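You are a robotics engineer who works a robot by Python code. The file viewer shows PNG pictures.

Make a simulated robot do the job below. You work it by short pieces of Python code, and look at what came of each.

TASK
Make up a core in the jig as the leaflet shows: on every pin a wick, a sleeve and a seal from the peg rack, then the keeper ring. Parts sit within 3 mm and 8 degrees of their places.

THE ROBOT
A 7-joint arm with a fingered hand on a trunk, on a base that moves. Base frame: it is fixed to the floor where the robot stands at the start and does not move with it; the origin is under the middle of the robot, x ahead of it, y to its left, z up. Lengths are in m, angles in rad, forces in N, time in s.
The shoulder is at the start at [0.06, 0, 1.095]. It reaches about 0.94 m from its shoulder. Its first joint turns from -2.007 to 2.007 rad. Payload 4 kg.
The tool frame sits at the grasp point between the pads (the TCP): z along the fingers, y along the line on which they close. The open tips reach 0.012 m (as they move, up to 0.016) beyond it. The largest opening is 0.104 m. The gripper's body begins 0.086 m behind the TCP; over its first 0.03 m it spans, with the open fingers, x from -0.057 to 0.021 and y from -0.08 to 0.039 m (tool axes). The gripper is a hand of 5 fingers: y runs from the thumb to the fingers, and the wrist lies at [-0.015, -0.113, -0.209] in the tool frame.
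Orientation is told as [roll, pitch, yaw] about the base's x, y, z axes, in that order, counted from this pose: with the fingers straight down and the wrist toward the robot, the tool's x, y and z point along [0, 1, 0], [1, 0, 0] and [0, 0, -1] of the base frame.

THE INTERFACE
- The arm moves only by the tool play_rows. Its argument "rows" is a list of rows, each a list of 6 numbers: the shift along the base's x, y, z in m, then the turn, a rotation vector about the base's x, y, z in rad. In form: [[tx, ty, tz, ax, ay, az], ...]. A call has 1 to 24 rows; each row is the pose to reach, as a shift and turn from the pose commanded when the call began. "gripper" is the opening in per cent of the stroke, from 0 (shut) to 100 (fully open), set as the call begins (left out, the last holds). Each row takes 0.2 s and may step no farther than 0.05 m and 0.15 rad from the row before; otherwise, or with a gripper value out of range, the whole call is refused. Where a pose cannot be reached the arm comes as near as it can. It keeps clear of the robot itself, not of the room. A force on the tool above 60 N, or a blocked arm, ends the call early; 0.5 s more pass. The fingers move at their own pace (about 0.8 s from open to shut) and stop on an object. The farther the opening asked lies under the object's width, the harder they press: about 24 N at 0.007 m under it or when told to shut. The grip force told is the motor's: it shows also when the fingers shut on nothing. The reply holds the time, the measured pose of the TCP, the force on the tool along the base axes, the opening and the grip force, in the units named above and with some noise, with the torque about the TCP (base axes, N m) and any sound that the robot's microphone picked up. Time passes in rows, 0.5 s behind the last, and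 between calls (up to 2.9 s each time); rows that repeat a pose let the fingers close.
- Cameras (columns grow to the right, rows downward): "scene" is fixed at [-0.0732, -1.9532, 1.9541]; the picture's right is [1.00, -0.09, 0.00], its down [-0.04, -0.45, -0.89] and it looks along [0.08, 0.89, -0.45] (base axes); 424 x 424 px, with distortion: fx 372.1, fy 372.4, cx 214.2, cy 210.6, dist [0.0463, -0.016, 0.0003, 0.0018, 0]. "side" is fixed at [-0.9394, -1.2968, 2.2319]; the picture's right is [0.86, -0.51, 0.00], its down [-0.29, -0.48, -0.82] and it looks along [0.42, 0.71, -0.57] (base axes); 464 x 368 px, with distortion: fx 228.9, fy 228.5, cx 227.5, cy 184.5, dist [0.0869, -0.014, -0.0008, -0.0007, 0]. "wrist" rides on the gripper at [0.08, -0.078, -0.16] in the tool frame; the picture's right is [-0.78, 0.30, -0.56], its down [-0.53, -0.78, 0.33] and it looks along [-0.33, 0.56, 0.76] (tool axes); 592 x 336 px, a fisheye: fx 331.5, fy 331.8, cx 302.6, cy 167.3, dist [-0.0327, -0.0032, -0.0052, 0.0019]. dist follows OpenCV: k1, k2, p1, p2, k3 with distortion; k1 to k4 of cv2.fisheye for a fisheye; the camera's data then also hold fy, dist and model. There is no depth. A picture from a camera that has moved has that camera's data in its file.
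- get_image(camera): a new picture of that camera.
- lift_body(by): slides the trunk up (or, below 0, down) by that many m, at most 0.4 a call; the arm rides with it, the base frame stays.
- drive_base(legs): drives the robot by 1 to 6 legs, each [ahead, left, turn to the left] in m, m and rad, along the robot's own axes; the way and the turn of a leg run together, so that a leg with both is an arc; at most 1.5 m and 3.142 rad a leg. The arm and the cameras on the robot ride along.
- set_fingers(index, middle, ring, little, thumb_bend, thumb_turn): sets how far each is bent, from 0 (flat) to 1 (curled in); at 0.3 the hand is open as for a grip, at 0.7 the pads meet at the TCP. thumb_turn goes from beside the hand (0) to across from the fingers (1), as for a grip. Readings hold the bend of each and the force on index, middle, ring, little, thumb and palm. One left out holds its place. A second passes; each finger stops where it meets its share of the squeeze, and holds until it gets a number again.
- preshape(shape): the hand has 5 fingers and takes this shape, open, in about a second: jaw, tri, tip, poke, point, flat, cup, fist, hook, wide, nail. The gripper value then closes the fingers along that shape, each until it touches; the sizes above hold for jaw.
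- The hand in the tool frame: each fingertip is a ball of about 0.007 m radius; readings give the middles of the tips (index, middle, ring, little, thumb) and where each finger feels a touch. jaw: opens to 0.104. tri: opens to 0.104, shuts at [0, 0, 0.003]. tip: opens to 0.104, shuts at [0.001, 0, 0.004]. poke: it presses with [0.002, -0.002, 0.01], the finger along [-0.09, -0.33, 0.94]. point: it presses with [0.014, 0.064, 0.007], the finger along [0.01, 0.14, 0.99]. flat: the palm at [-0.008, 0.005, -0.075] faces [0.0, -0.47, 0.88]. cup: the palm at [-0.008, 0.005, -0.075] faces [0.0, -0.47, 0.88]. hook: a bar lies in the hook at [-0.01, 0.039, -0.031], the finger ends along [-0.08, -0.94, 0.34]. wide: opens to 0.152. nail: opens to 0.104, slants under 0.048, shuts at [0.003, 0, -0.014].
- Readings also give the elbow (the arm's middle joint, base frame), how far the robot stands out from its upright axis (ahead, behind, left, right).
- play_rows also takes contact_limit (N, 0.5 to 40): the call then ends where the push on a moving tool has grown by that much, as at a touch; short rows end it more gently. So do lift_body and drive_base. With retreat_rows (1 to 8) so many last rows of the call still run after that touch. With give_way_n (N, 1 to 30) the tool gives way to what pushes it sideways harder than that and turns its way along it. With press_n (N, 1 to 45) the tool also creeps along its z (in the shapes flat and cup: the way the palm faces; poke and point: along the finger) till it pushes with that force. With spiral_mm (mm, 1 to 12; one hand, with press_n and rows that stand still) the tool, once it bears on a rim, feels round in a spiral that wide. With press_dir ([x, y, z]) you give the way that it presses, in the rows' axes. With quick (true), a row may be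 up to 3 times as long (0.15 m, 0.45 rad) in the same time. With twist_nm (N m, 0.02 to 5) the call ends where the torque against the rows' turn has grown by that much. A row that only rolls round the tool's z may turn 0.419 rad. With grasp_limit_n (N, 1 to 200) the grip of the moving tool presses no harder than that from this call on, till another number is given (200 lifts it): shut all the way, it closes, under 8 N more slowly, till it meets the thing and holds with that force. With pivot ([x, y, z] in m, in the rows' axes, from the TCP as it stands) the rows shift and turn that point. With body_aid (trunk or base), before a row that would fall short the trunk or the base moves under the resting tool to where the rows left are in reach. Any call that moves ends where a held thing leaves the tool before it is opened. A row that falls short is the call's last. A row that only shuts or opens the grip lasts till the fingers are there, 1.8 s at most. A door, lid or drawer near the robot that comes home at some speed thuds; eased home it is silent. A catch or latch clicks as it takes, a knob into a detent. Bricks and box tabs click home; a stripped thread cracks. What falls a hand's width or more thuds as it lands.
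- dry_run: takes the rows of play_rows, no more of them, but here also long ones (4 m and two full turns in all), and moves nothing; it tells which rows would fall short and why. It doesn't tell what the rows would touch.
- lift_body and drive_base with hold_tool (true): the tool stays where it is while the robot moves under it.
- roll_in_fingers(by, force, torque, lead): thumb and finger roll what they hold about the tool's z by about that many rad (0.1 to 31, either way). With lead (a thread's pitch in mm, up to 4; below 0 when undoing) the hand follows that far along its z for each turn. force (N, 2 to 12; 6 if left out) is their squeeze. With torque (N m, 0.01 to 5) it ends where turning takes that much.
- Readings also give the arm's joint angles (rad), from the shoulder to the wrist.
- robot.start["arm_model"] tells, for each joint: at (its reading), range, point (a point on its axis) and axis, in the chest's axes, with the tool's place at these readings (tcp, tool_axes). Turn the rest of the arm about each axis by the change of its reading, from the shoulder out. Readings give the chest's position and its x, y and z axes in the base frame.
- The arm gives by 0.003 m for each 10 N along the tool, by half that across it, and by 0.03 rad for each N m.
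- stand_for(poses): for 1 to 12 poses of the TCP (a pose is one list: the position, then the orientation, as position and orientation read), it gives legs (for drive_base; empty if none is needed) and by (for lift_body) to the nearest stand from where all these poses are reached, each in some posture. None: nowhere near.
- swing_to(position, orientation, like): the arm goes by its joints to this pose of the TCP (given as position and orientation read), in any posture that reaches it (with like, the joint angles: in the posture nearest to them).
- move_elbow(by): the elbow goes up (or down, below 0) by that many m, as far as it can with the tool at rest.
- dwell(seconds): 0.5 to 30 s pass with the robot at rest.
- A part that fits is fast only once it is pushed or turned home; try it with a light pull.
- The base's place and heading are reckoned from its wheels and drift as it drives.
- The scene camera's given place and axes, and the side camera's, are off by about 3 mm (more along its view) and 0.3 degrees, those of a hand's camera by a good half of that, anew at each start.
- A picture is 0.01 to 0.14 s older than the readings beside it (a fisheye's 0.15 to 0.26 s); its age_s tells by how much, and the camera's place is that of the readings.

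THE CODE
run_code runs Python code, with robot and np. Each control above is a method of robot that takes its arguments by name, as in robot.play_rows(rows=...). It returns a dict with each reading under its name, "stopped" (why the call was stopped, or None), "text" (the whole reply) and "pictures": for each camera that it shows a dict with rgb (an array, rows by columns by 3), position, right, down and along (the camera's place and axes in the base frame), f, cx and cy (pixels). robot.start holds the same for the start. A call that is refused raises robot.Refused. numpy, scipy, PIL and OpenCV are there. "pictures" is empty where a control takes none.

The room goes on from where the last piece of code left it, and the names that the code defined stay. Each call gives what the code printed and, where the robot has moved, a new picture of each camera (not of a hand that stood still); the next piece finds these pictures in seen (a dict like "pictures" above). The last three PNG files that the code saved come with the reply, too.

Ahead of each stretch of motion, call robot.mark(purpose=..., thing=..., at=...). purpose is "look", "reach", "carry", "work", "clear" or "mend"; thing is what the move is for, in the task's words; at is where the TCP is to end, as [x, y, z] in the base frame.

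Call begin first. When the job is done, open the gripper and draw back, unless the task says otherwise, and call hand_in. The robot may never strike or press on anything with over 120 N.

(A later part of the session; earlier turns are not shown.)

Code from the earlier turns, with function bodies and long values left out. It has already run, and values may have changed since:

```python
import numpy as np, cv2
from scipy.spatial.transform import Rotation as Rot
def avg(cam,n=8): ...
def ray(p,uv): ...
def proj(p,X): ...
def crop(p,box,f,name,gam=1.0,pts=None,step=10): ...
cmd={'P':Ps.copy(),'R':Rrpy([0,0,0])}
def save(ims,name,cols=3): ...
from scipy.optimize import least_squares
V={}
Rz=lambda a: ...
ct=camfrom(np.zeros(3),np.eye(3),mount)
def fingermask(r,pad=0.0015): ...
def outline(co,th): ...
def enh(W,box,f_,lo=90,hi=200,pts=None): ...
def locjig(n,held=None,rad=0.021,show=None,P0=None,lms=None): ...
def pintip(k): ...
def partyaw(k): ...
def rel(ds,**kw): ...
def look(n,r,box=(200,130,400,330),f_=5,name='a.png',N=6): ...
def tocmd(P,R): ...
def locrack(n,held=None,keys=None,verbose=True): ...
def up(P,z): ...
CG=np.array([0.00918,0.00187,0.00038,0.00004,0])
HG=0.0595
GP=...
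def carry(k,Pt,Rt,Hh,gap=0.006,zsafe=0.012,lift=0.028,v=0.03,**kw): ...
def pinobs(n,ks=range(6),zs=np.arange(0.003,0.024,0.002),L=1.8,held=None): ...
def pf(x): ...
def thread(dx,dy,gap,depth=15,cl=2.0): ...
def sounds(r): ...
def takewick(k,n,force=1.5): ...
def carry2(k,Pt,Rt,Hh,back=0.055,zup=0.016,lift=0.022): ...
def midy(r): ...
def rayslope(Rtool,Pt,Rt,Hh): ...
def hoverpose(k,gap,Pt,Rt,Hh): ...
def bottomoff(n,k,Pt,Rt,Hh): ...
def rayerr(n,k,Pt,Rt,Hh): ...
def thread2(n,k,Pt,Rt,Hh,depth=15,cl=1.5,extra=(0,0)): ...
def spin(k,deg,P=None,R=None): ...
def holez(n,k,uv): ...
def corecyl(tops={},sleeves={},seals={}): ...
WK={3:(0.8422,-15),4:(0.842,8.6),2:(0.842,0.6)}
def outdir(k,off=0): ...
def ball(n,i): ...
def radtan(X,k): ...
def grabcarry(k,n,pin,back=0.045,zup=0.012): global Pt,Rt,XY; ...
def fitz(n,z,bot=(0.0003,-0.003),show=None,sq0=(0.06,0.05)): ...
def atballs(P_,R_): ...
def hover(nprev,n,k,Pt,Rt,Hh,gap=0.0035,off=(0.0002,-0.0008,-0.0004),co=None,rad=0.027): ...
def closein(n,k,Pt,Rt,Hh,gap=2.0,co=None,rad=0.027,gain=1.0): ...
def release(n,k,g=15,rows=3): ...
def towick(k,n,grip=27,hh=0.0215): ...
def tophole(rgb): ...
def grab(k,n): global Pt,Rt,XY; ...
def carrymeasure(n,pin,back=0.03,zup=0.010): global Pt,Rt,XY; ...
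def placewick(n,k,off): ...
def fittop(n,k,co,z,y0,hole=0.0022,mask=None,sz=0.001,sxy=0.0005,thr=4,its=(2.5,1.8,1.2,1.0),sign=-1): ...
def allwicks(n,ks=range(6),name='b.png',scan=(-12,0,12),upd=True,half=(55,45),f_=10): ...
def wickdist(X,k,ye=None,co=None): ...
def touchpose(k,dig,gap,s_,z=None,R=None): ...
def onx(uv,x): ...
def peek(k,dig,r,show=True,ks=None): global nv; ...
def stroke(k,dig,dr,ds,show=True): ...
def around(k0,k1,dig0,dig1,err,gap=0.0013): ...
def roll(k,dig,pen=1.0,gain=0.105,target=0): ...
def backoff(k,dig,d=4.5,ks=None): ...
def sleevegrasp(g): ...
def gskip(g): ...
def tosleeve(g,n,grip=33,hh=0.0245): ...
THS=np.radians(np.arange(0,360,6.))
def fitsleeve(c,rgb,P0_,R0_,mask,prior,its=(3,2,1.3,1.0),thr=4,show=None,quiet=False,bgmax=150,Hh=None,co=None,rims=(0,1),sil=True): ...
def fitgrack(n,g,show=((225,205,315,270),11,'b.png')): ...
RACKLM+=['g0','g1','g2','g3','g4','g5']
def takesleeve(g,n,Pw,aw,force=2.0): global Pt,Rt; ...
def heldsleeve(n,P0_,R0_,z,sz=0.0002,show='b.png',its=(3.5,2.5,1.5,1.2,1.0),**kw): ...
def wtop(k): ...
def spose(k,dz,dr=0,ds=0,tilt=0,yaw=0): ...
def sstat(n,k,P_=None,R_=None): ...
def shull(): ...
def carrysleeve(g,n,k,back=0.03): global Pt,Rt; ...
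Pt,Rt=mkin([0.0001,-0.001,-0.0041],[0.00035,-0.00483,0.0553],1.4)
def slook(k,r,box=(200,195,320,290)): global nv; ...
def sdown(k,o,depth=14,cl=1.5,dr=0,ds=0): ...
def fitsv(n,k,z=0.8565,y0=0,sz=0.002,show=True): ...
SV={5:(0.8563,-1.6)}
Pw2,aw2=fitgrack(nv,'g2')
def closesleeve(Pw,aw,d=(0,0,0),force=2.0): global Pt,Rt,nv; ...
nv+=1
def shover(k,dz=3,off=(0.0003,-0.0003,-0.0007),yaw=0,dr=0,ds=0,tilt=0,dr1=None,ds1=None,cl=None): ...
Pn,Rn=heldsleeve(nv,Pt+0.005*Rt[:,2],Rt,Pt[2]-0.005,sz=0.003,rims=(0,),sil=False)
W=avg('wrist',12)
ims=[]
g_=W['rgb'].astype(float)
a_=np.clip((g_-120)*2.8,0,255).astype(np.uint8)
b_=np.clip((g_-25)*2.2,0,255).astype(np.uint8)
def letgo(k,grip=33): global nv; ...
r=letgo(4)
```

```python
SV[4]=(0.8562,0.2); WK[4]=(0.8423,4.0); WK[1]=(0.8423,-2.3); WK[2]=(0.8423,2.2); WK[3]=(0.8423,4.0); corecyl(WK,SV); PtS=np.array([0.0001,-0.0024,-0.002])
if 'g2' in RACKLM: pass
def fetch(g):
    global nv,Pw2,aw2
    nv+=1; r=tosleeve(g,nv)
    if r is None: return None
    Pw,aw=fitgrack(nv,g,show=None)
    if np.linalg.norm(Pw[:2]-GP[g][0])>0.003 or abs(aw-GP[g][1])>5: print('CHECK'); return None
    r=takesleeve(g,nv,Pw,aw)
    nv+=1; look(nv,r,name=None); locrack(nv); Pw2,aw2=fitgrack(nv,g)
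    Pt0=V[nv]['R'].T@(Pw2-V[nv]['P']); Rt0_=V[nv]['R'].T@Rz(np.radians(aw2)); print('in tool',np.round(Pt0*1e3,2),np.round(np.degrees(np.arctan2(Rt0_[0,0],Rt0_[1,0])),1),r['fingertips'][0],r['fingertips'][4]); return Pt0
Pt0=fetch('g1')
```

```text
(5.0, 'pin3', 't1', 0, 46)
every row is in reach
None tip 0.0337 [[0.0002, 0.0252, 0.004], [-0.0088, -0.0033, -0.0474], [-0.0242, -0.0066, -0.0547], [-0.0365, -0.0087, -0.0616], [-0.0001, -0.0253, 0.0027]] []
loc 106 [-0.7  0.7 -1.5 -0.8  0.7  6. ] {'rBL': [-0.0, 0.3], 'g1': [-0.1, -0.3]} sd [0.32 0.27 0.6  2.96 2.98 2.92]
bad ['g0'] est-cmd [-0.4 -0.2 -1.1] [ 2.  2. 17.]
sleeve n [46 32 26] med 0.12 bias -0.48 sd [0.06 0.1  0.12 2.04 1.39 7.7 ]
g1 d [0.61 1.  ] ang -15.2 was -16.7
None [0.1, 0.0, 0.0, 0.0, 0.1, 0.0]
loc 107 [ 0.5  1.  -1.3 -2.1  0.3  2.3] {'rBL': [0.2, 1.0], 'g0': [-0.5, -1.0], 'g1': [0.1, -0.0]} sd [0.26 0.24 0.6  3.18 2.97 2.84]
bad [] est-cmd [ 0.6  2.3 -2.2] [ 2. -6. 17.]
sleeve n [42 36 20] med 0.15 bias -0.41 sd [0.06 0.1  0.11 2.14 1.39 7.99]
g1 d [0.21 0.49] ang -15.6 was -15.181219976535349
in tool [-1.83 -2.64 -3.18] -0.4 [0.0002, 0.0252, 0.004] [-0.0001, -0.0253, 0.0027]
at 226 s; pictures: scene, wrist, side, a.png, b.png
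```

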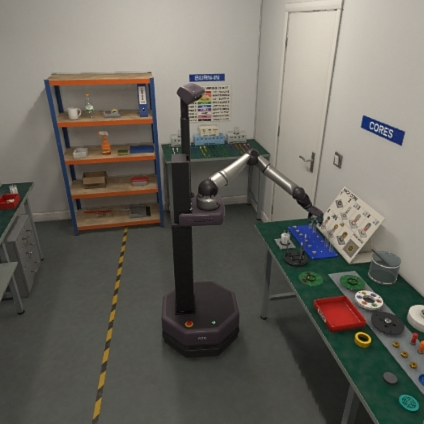

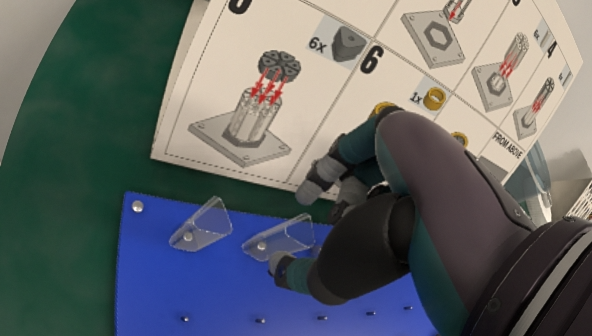

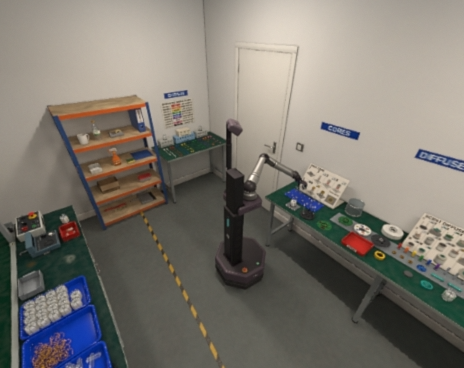

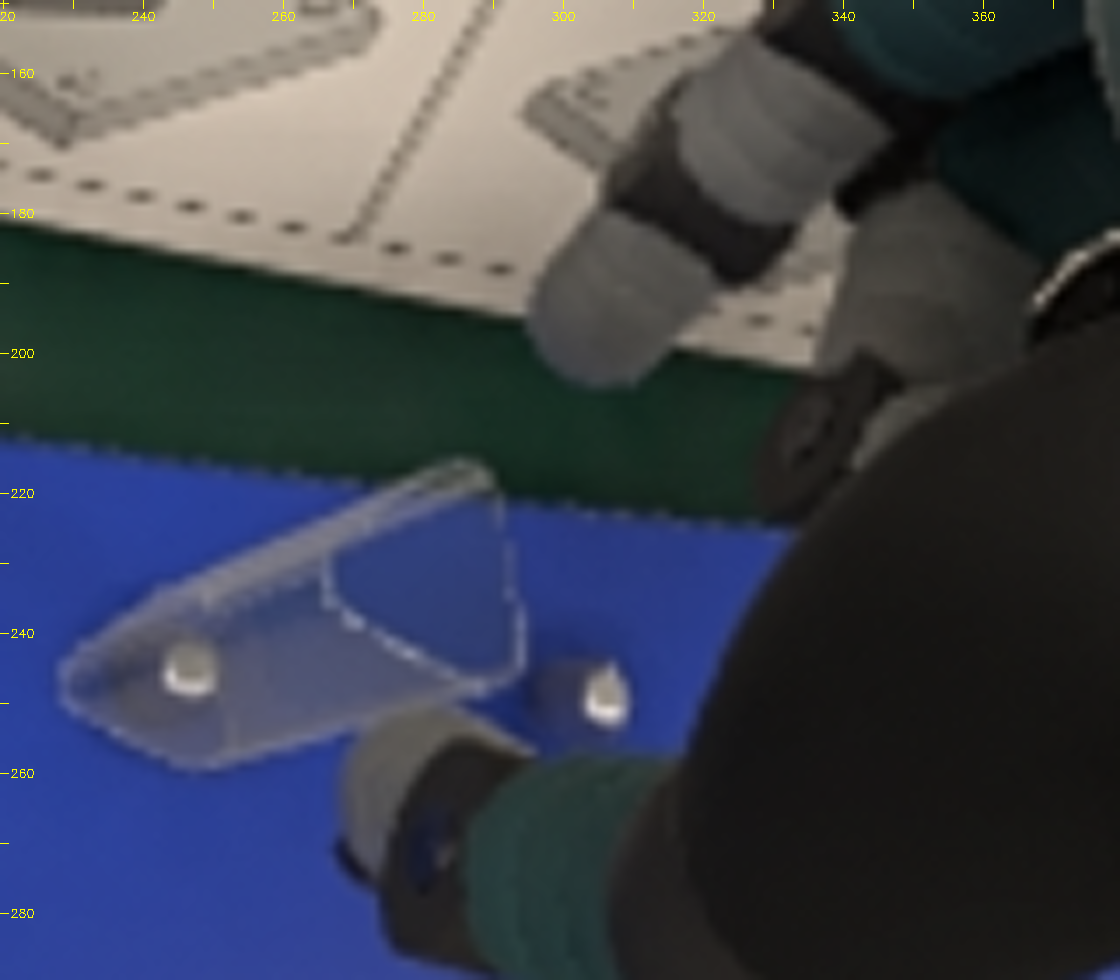

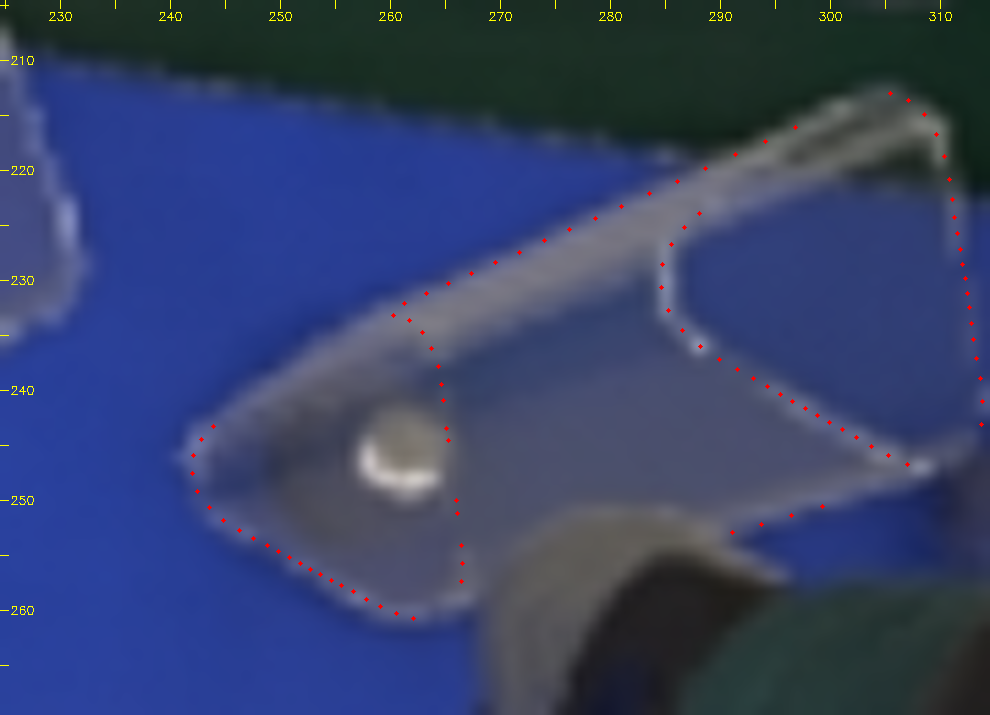

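```python
def trim(g,Pt0,grip=27,gain=0.9):
    global nv,Pw2,aw2
    d=V[nv]['R']@((Pt0-PtS)*[1,1,0.6])*gain*1e3
    r=rel([d]*3,gripper=grip,quiet=True)
    nv+=1; look(nv,r,name=None); locrack(nv); Pw2,aw2=fitgrack(nv,g)
    Pt0=V[nv]['R'].T@(Pw2-V[nv]['P']); print('in tool',np.round(Pt0*1e3,2),r['fingertips'][0],r['fingertips'][4],r['finger forces']); return Pt0
Pt0=trim('g1',Pt0)
if abs(Pt0[0]-0.0002)<0.0009: r=closesleeve(Pw2,aw2)
```

```text
loc 108 [ 0.8  0.9 -3.3 -2.2  0.1  2.7] {'rBL': [0.3, 1.1], 'g0': [-0.5, -0.7], 'g1': [0.1, -0.1]} sd [0.27 0.26 0.65 3.21 2.97 2.87]
bad [] est-cmd [ 1.   2.2 -3.3] [ 2. -5. 17.]
sleeve n [39 34 17] med 0.12 bias -0.43 sd [0.07 0.1  0.12 2.09 1.35 8.87]
g1 d [0.26 0.6 ] ang -15.8 was -15.181219976535349
in tool [ 0.03 -2.79 -3.67] [-0.0007, 0.0213, 0.0038] [-0.0006, -0.0208, 0.0034] [0.0, 0.1, 0.0, 0.0, 0.1, 0.0]
None 0.02 [1.1, 0.1, 0.0, 0.0, 1.3, 0.1] [-0.0005, 0.0147, 0.0043] [0.0006, -0.0173, 0.0028] []
loc 109 [ 0.7  1.1 -3.2 -1.9  0.1  2. ] {'rBL': [0.3, 0.9], 'g0': [-0.5, -0.8], 'g1': [0.1, -0.0]} sd [0.27 0.26 0.65 3.15 2.97 2.72]
bad [] est-cmd [ 0.9  2.4 -3.3] [ 2. -5. 16.]
before [-0.13 -2.63 -3.65]
sleeve n [33 37 18] med 0.12 bias -0.31 sd [0.16 0.15 0.29 1.71 2.15 9.38]
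held top [-0.9  -2.51 -3.46] bottom [-0.99 -4.63 56.  ] yaw -2.6 at balls [-0.91 -2.76]
at 228 s; pictures: scene, wrist, side, b.png
```

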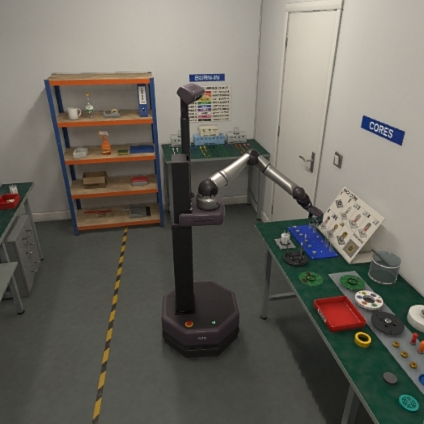

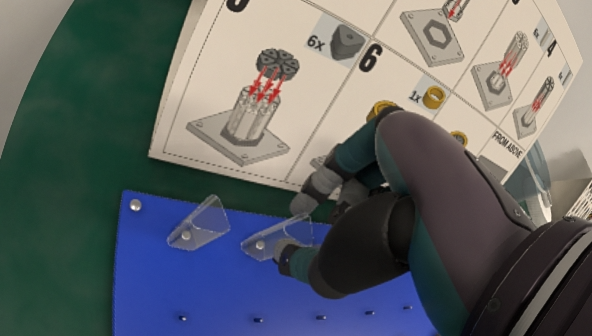

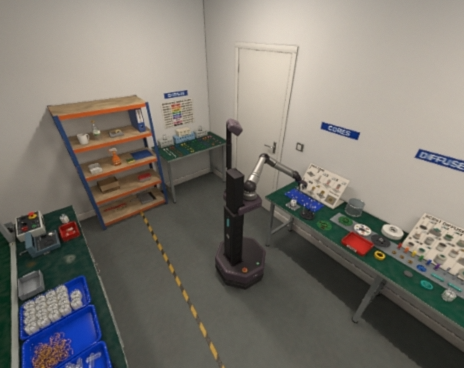

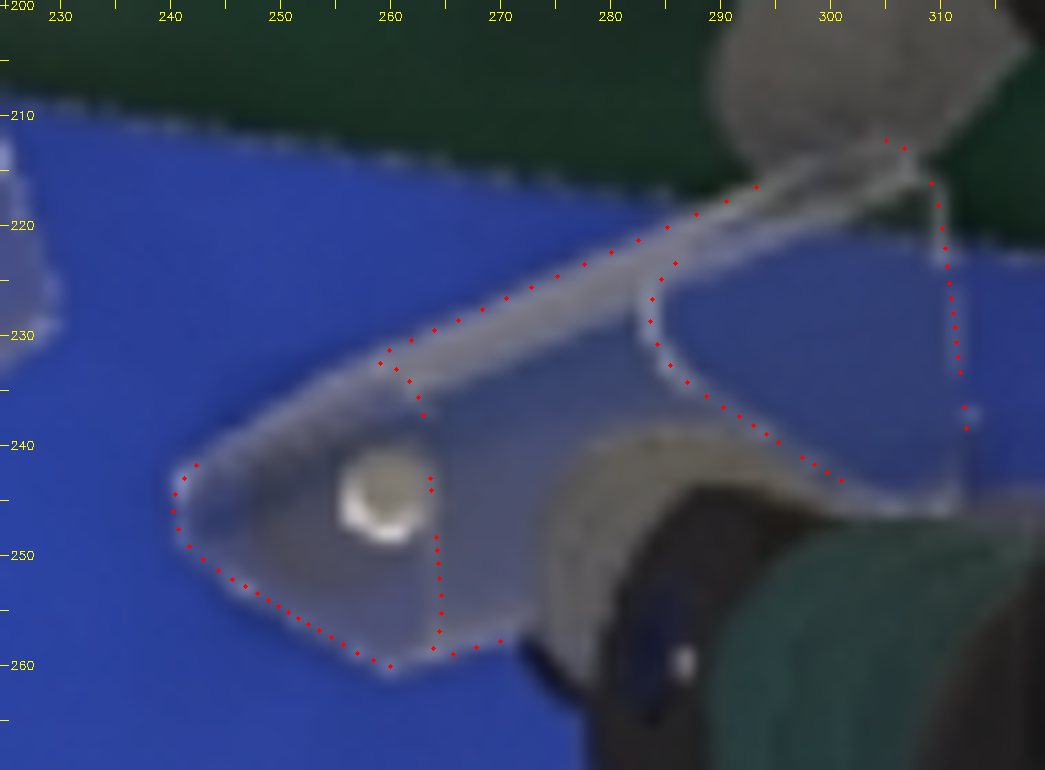

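```python
r=carrysleeve('g1',nv,0); nv+=1
```

```text
(31.2, 'g0c', 't1', 0, 39)
sleeve clearance (24.6, 'pin0', 'sl')
every row is in reach
None 0.0201 [1.2, 0.1, 0.0, 0.0, 1.2, 0.0] [] [-0.0001, 0.015, 0.0028] [0.0006, -0.0173, 0.0028]
locjig 110 n [15 16  0  0  0  0  0  0  0  0] lm 13 med 0.14 d [ 1.5  0.9  0.1  3.3 -1.   3.3] est-cmd [ 1.4  1.  -0.2] [ 4. -1. 20.]
sleeve n [35 41 17] med 0.1 bias -0.37 sd [0.13 0.11 0.21 1.42 1.78 7.95]
held top [-1.21 -1.9  -3.37] bottom [-0.98 -3.33 56.11] yaw -1.9 at balls [-1.18 -2.07]
bottom (rad,tan,z) [32.52 -7.08 37.71] tilt (out,tan) [-0.8  0.6] yaw 1.0
at 231 s; pictures: scene, wrist, side, a.png, b.png
```

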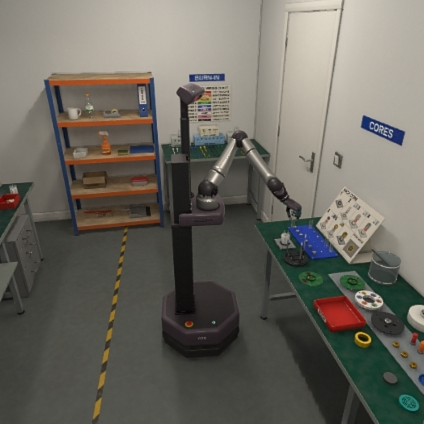

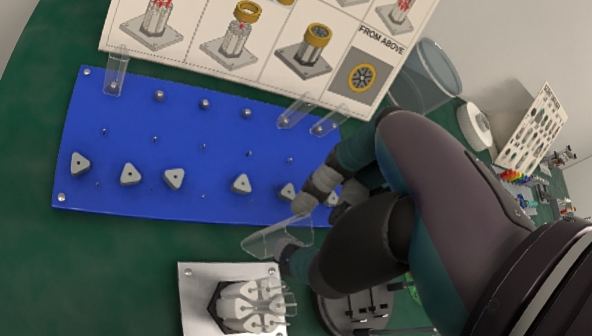

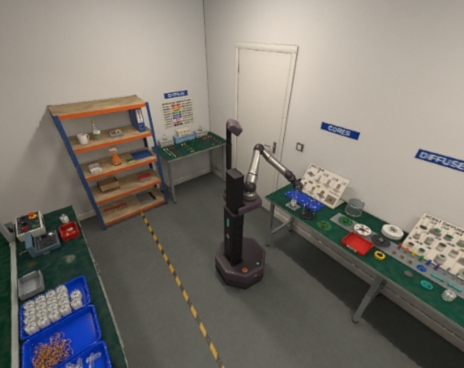

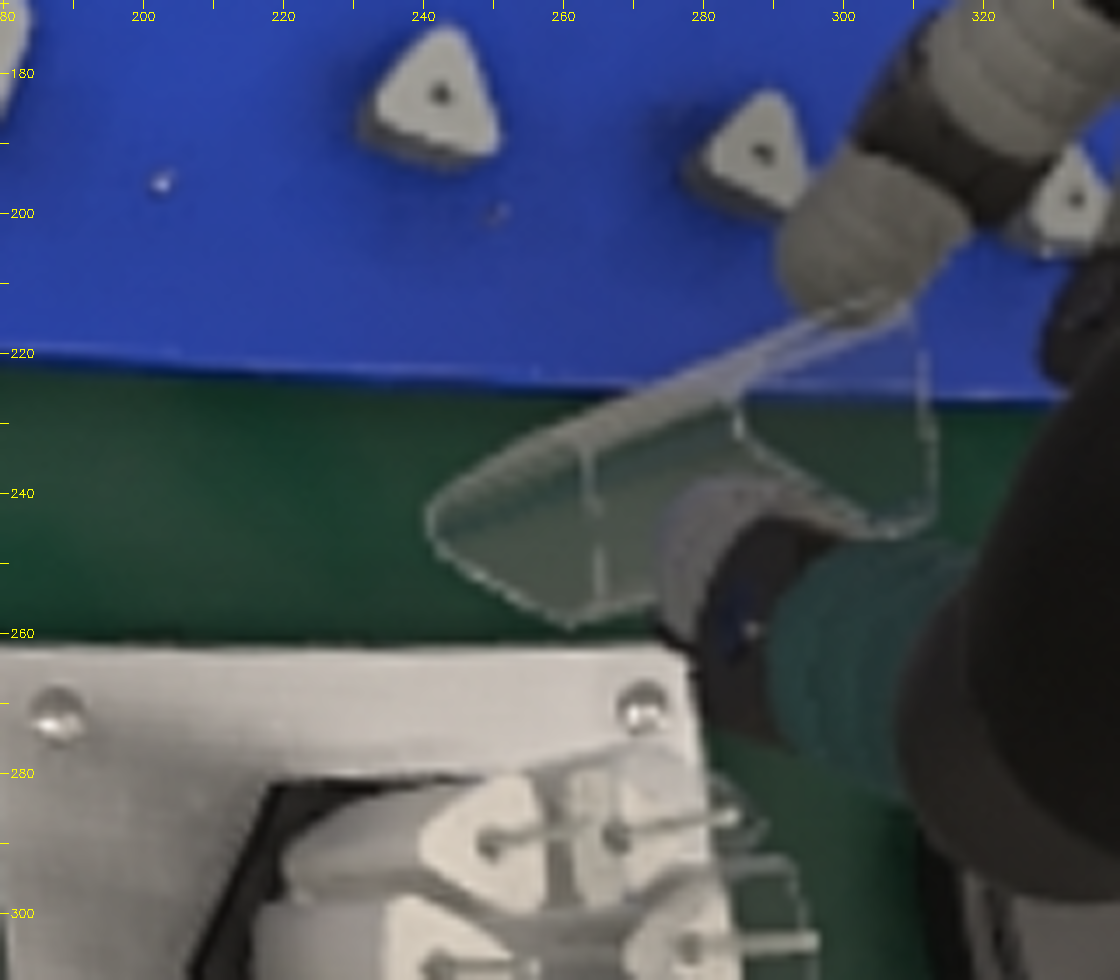

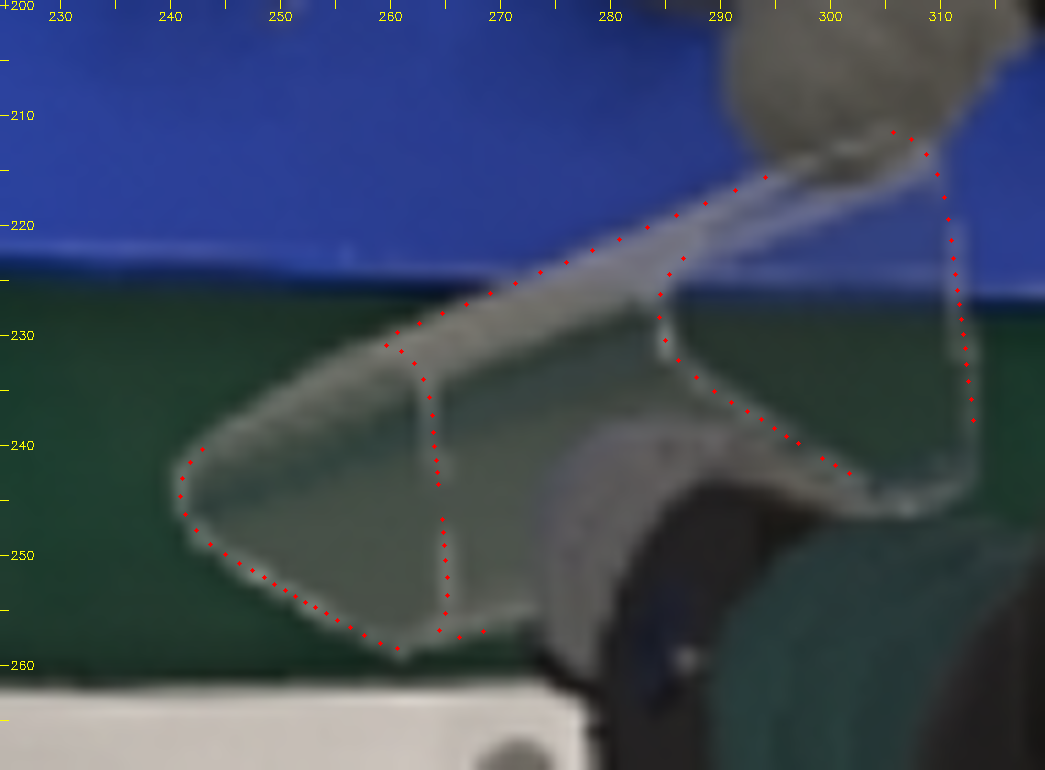

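```python
r,o=shover(0,dz=3,off=(0.0006,-0.0001,-0.0002),dr=0.1,ds=0.15,dr1=1.2,ds1=2.0)
```

```text
None [0.3, -1.1, 0.4] [1.3, 0.1, 0.0, 0.1, 1.3, 0.1] []
locjig 111 n [17 21 21  2  0  0  0  0  0  0] lm 14 med 0.1 d [-1.9 -0.1  1.7 -0.4  2.9  0.6] est-cmd [-0.9  0.7 -0.3] [ 0. -4. 13.]
bottom (rad,tan,z) [0.2  0.57 2.49] tilt (out,tan) [0.  0.3] yaw -0.4
at 233 s; pictures: scene, wrist, side, a.png
```

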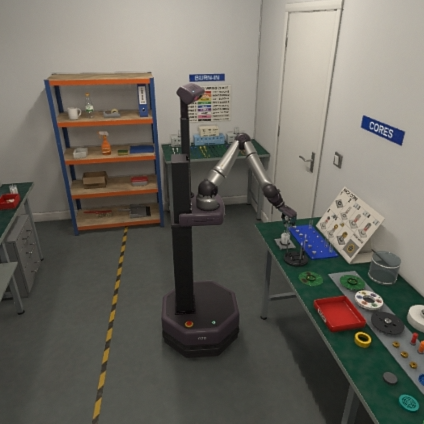

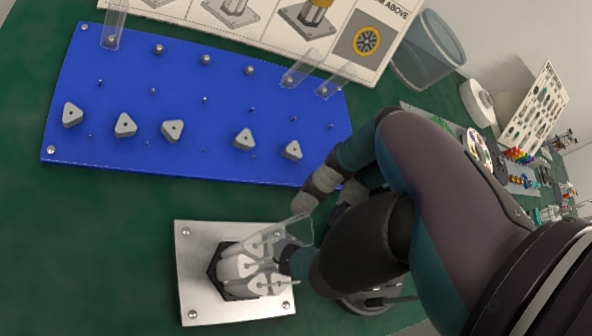

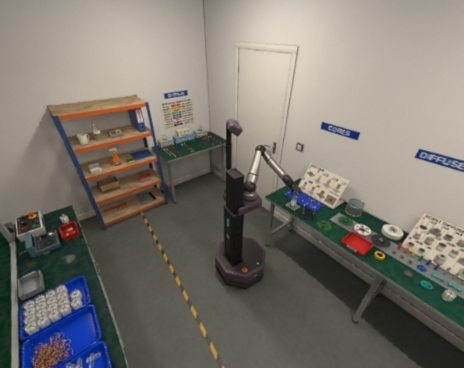

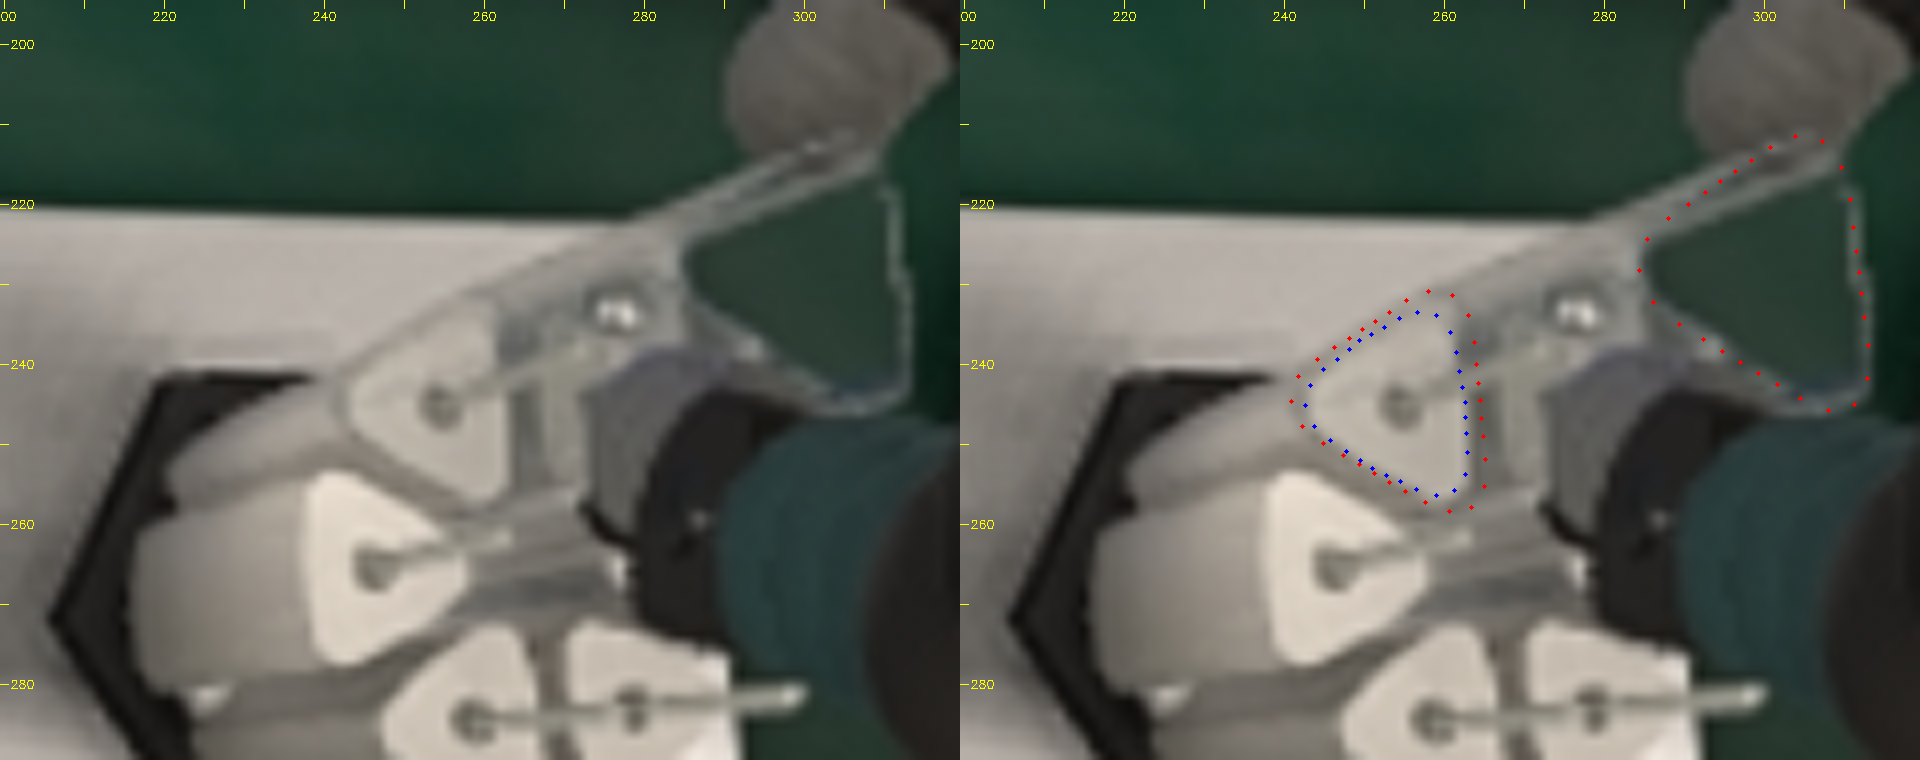

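```python
r,o=sdown(0,o,depth=14,cl=1.2,dr=0.05,ds=0.15)
```

```text
None [0.2, 0.5, -0.3] [0.04, -0.03, 0.23] [1.2, 0.0, 0.0, 0.0, 1.4, 0.0] []
locjig 112 n [16 21 21  2  0  1  0  0  0  0] lm 14 med 0.12 d [ 0.3 -0.5 -0.6 -0.5  1.6  1. ] est-cmd [ 0.   0.3 -0.3] [ 0. -5. 14.]
bottom (rad,tan,z) [  0.58  -0.79 -13.95] tilt (out,tan) [-0.   0.3] yaw -0.4
at 235 s; pictures: scene, wrist, side, a.png
```

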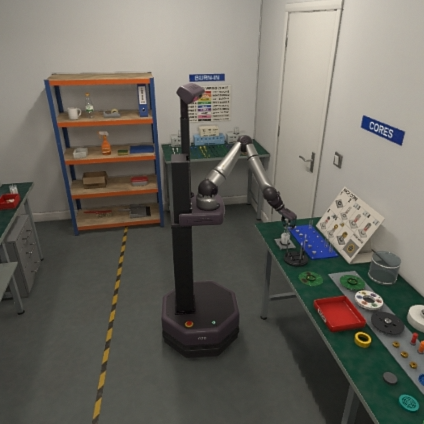

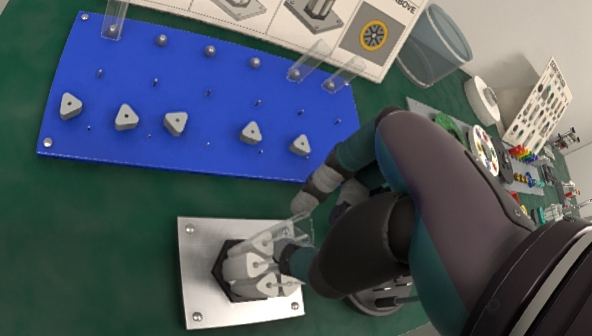

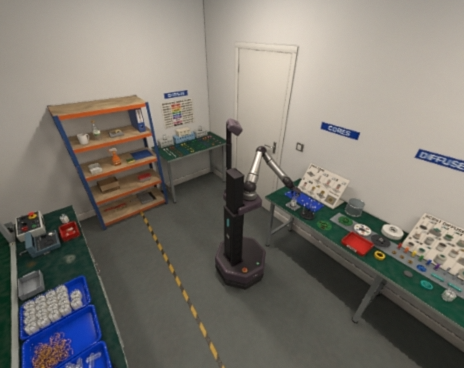

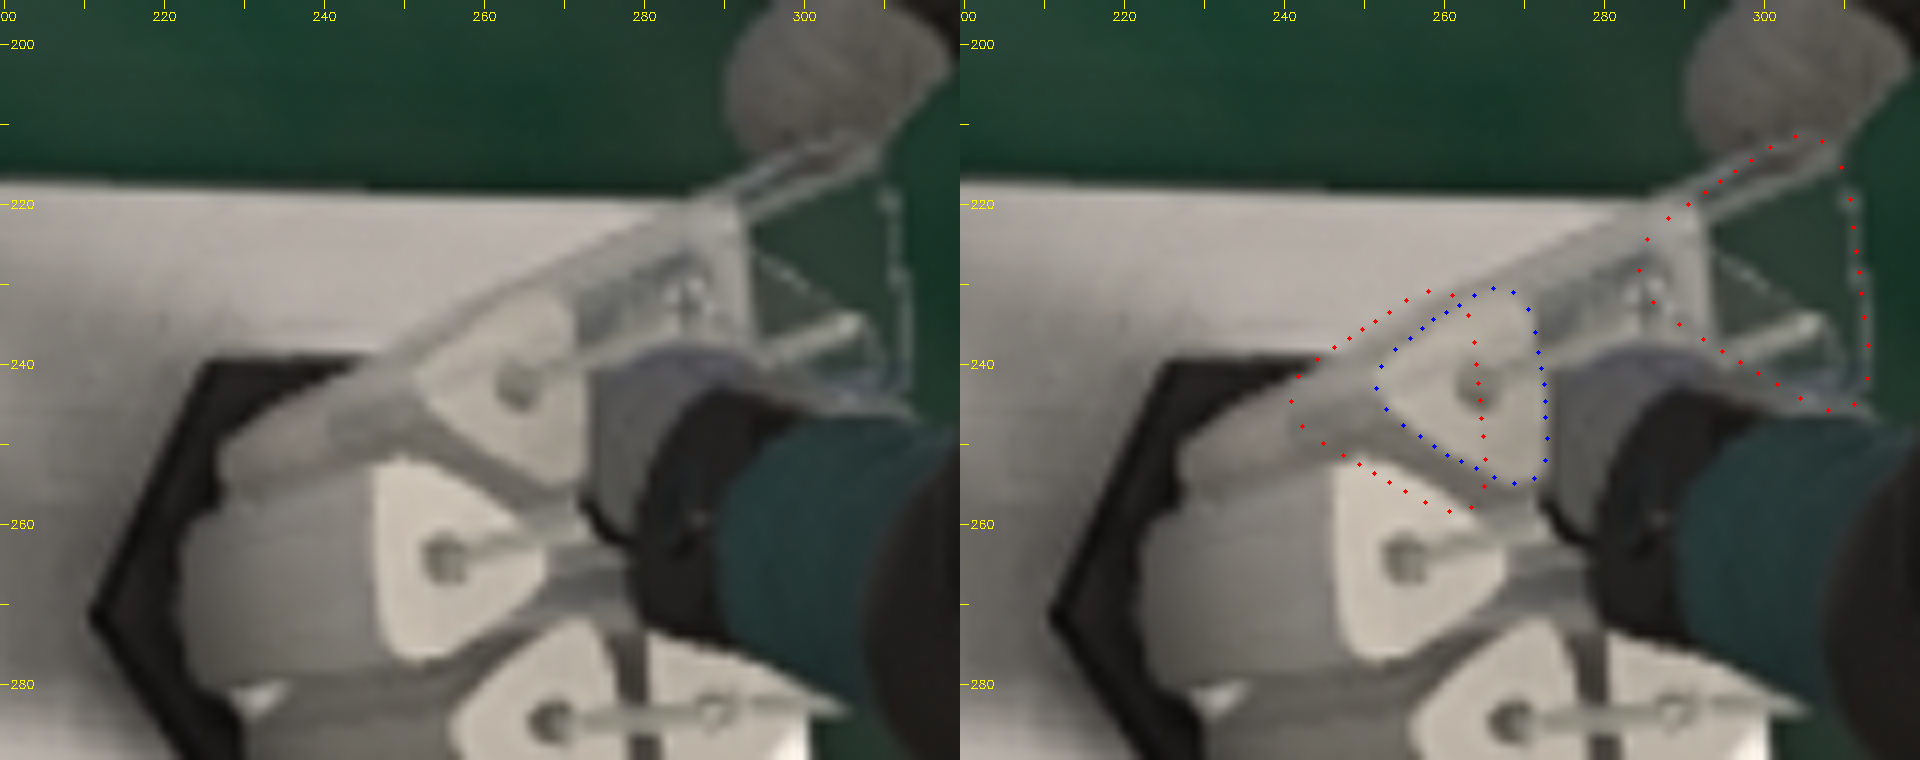

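```python
r=letgo(0)
try: print(fitsv(nv,0))
except Exception as e: print(e)
allwicks(nv)
```

```text
None 0.0353 [0.0, 0.1, 0.2, 0.0, 0.0, 0.0] []
locjig 113 n [17 21 21  2  0  1  0  0  0  0] lm 14 med 0.12 d [ 0.1 -0.7 -0.8 -0.5  0.5  1.2] est-cmd [-0.2  0.  -0.8] [-0. -6. 14.]
sleeve n [5 0 0] med 0.19 bias 0.0 sd [ 0.5   0.5   0.95  2.05  2.06 64.25]
sleeve 0 z 0.859 off rad,tan [-0.43  0.01] yaw -46.0
(np.float64(0.8590495788254179), np.float64(-46.0440260832509))
wick 0 yaw -0.1 +- 0.6 d [-0.4 -0.2  0. ] n 57 med 0.12
wick 1 yaw -3.2 +- 0.6 d [-0.2 -0.2  0.3] n 60 med 0.10
wick 2 yaw 3.1 +- 0.9 d [ 0.1 -0.1 -0. ] n 42 med 0.11
3 hidden
4 hidden
wick 5 yaw -2.3 +- 1.3 d [-0.4 -0.1  0.1] n 28 med 0.18
at 236 s; pictures: scene, wrist, side, a.png, b.png
```

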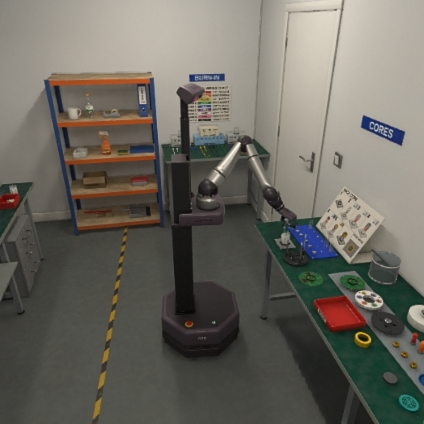

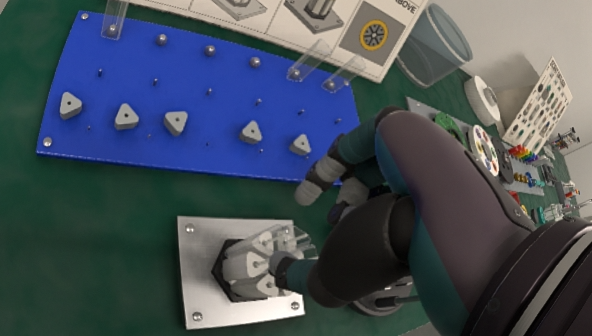

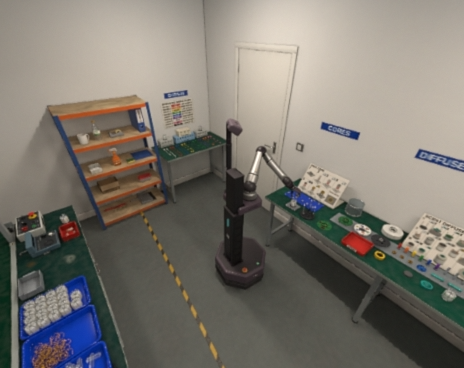

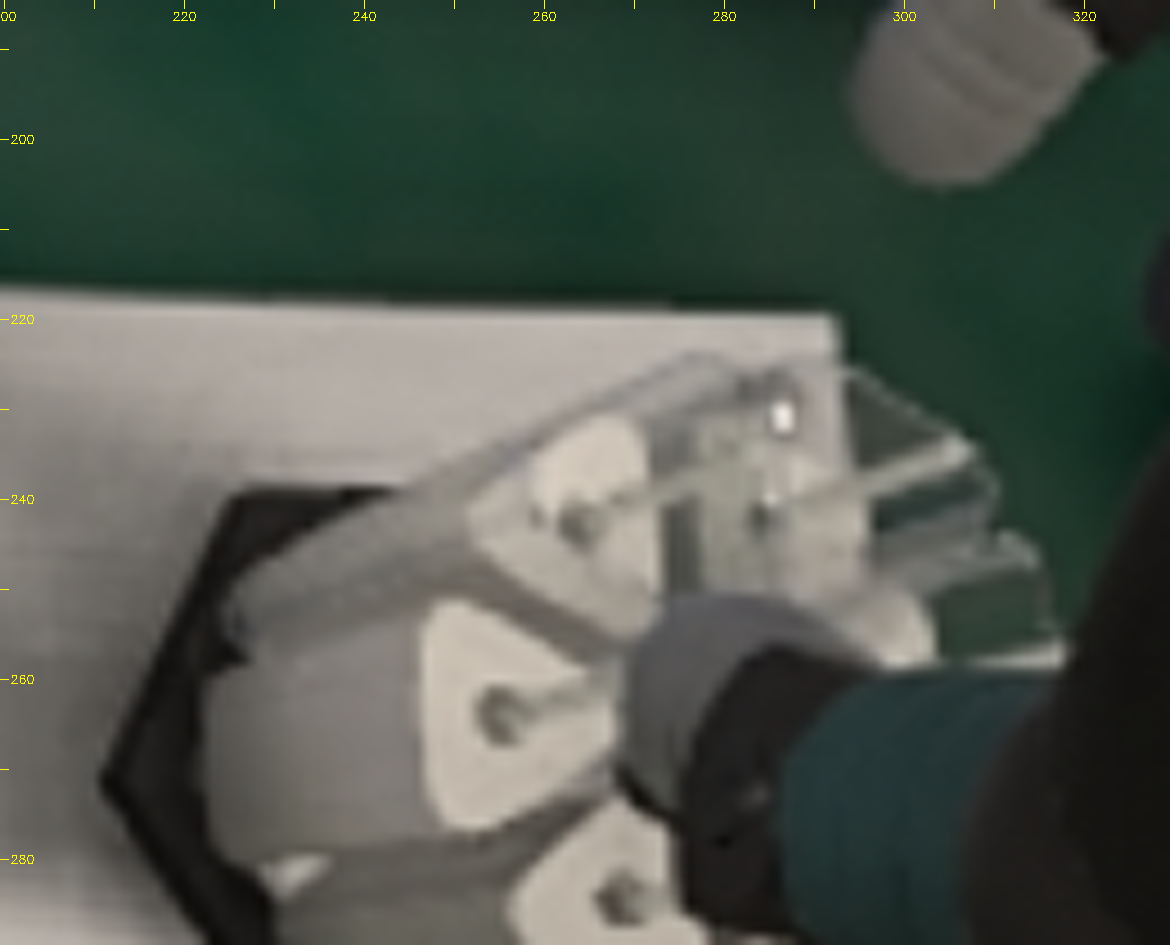

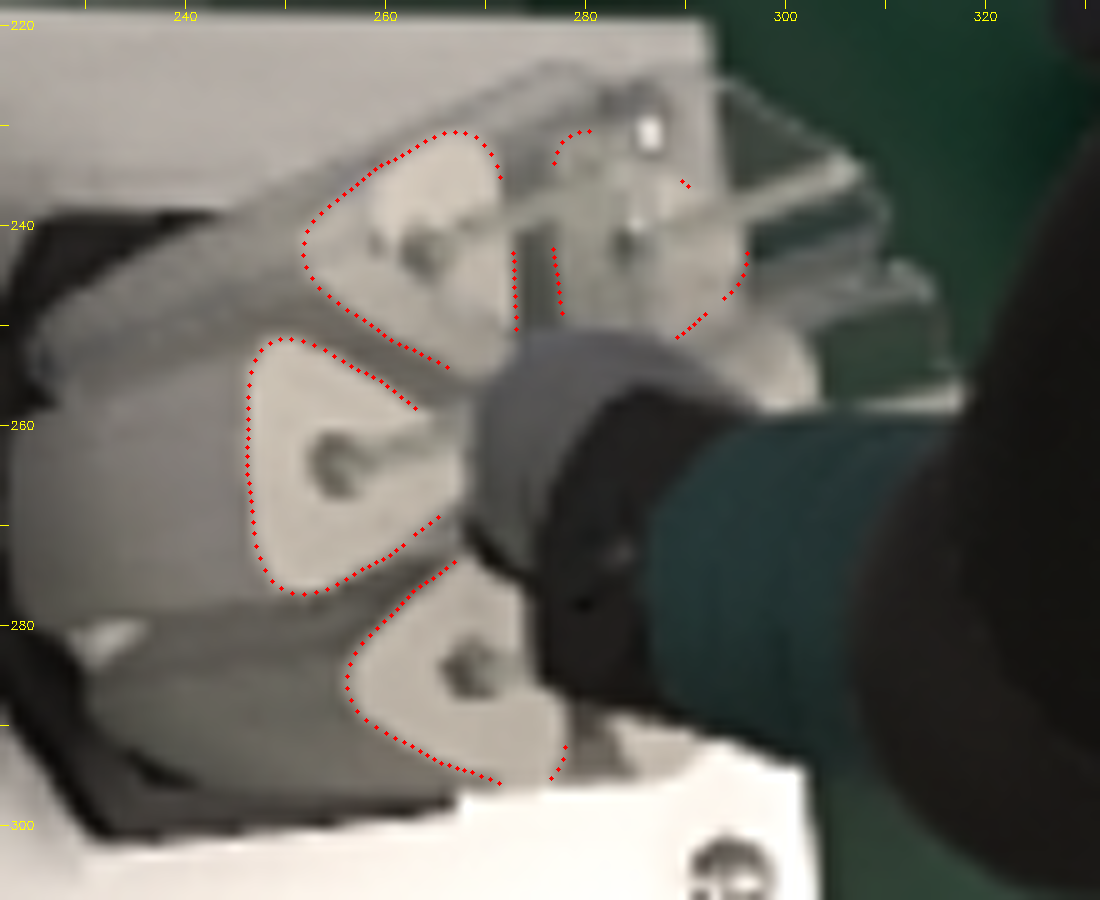

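```python
def showsv(n,ks,box=None,f_=12,name='c.png',lo=90,gain=2.0):
    c=V[n]['c']; pts=np.vstack([proj(c,outline(CG,THS[::2])[0]@Rz(np.radians(partyaw(k)+SV.get(k,(0,0))[1])).T+np.r_[pintip(k)[:2],0.8562]) for k in ks])
    if box is None: box=tuple(int(x) for x in np.r_[pts.min(0)-12,pts.max(0)+12])
    im=np.clip((V[n]['W']['rgb'].astype(float)-lo)*gain,0,255).astype(np.uint8); save([crop(im,box,f_,None),crop(im,box,f_,None,pts=pts)],name,cols=2)
showsv(nv,[0,5],f_=11)
SV[0]=(0.8562,0.0); WK[0]=(0.8423,0.0); WK[1]=(0.8423,-3.0); WK[2]=(0.8423,2.7); corecyl(WK,SV)
Pt0=fetch('g4')
```

```text
(4.1, 'pin1', 't1', 0, 43)
every row is in reach
None tip 0.0358 [[0.0013, 0.0242, 0.0037], [-0.0083, -0.0041, -0.0475], [-0.0243, -0.0062, -0.0561], [-0.0364, -0.0088, -0.0623], [0.0003, -0.0249, 0.0026]] []
loc 114 [-2.1  0.3  2.1  3.   1.1 -6.3] {'s2': [-0.3, 0.1], 's3': [-0.1, 0.1], 'rBL': [-0.1, -0.2], 'g0': [0.8, -0.0], 'g1': [-0.1, 0.4], 'g2': [0.3, -0.0], 'g3': [-0.1, -0.3]} sd [0.26 0.17 0.48 2.12 2.79 1.06]
bad ['g4'] est-cmd [-0.8 -0.1 -0.3] [11.  4. 11.]
sleeve n [41 31 22] med 0.13 bias -0.35 sd [0.07 0.07 0.1  1.46 1.29 8.19]
g4 d [-0.23 -0.72] ang 13.8 was 13.9
None [0.0, 0.0, 0.1, 0.0, 0.0, 0.0]
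loc 115 [-0.2  0.7 -0.2  2.8  0.6 -4. ] {'s2': [-0.2, 0.0], 's3': [0.1, 0.1], 'rBL': [-0.1, -0.3], 'g0': [0.7, 0.0], 'g1': [-0.0, 0.5], 'g2': [0.2, 0.1], 'g3': [-0.3, -0.3]} sd [0.21 0.14 0.43 2.01 2.66 0.98]
bad ['g4'] est-cmd [ 0.2  0.  -0.6] [ 6.  2. 11.]
sleeve n [45 43 22] med 0.13 bias -0.44 sd [0.07 0.07 0.1  1.69 1.27 7.56]
g4 d [ 0.16 -0.02] ang 14.6 was 13.821563928047928
in tool [ 0.29 -3.14 -2.27] 0.8 [0.0013, 0.0242, 0.0037] [0.0003, -0.0249, 0.0026]
at 240 s; pictures: scene, wrist, side, c.png, a.png, b.png
```

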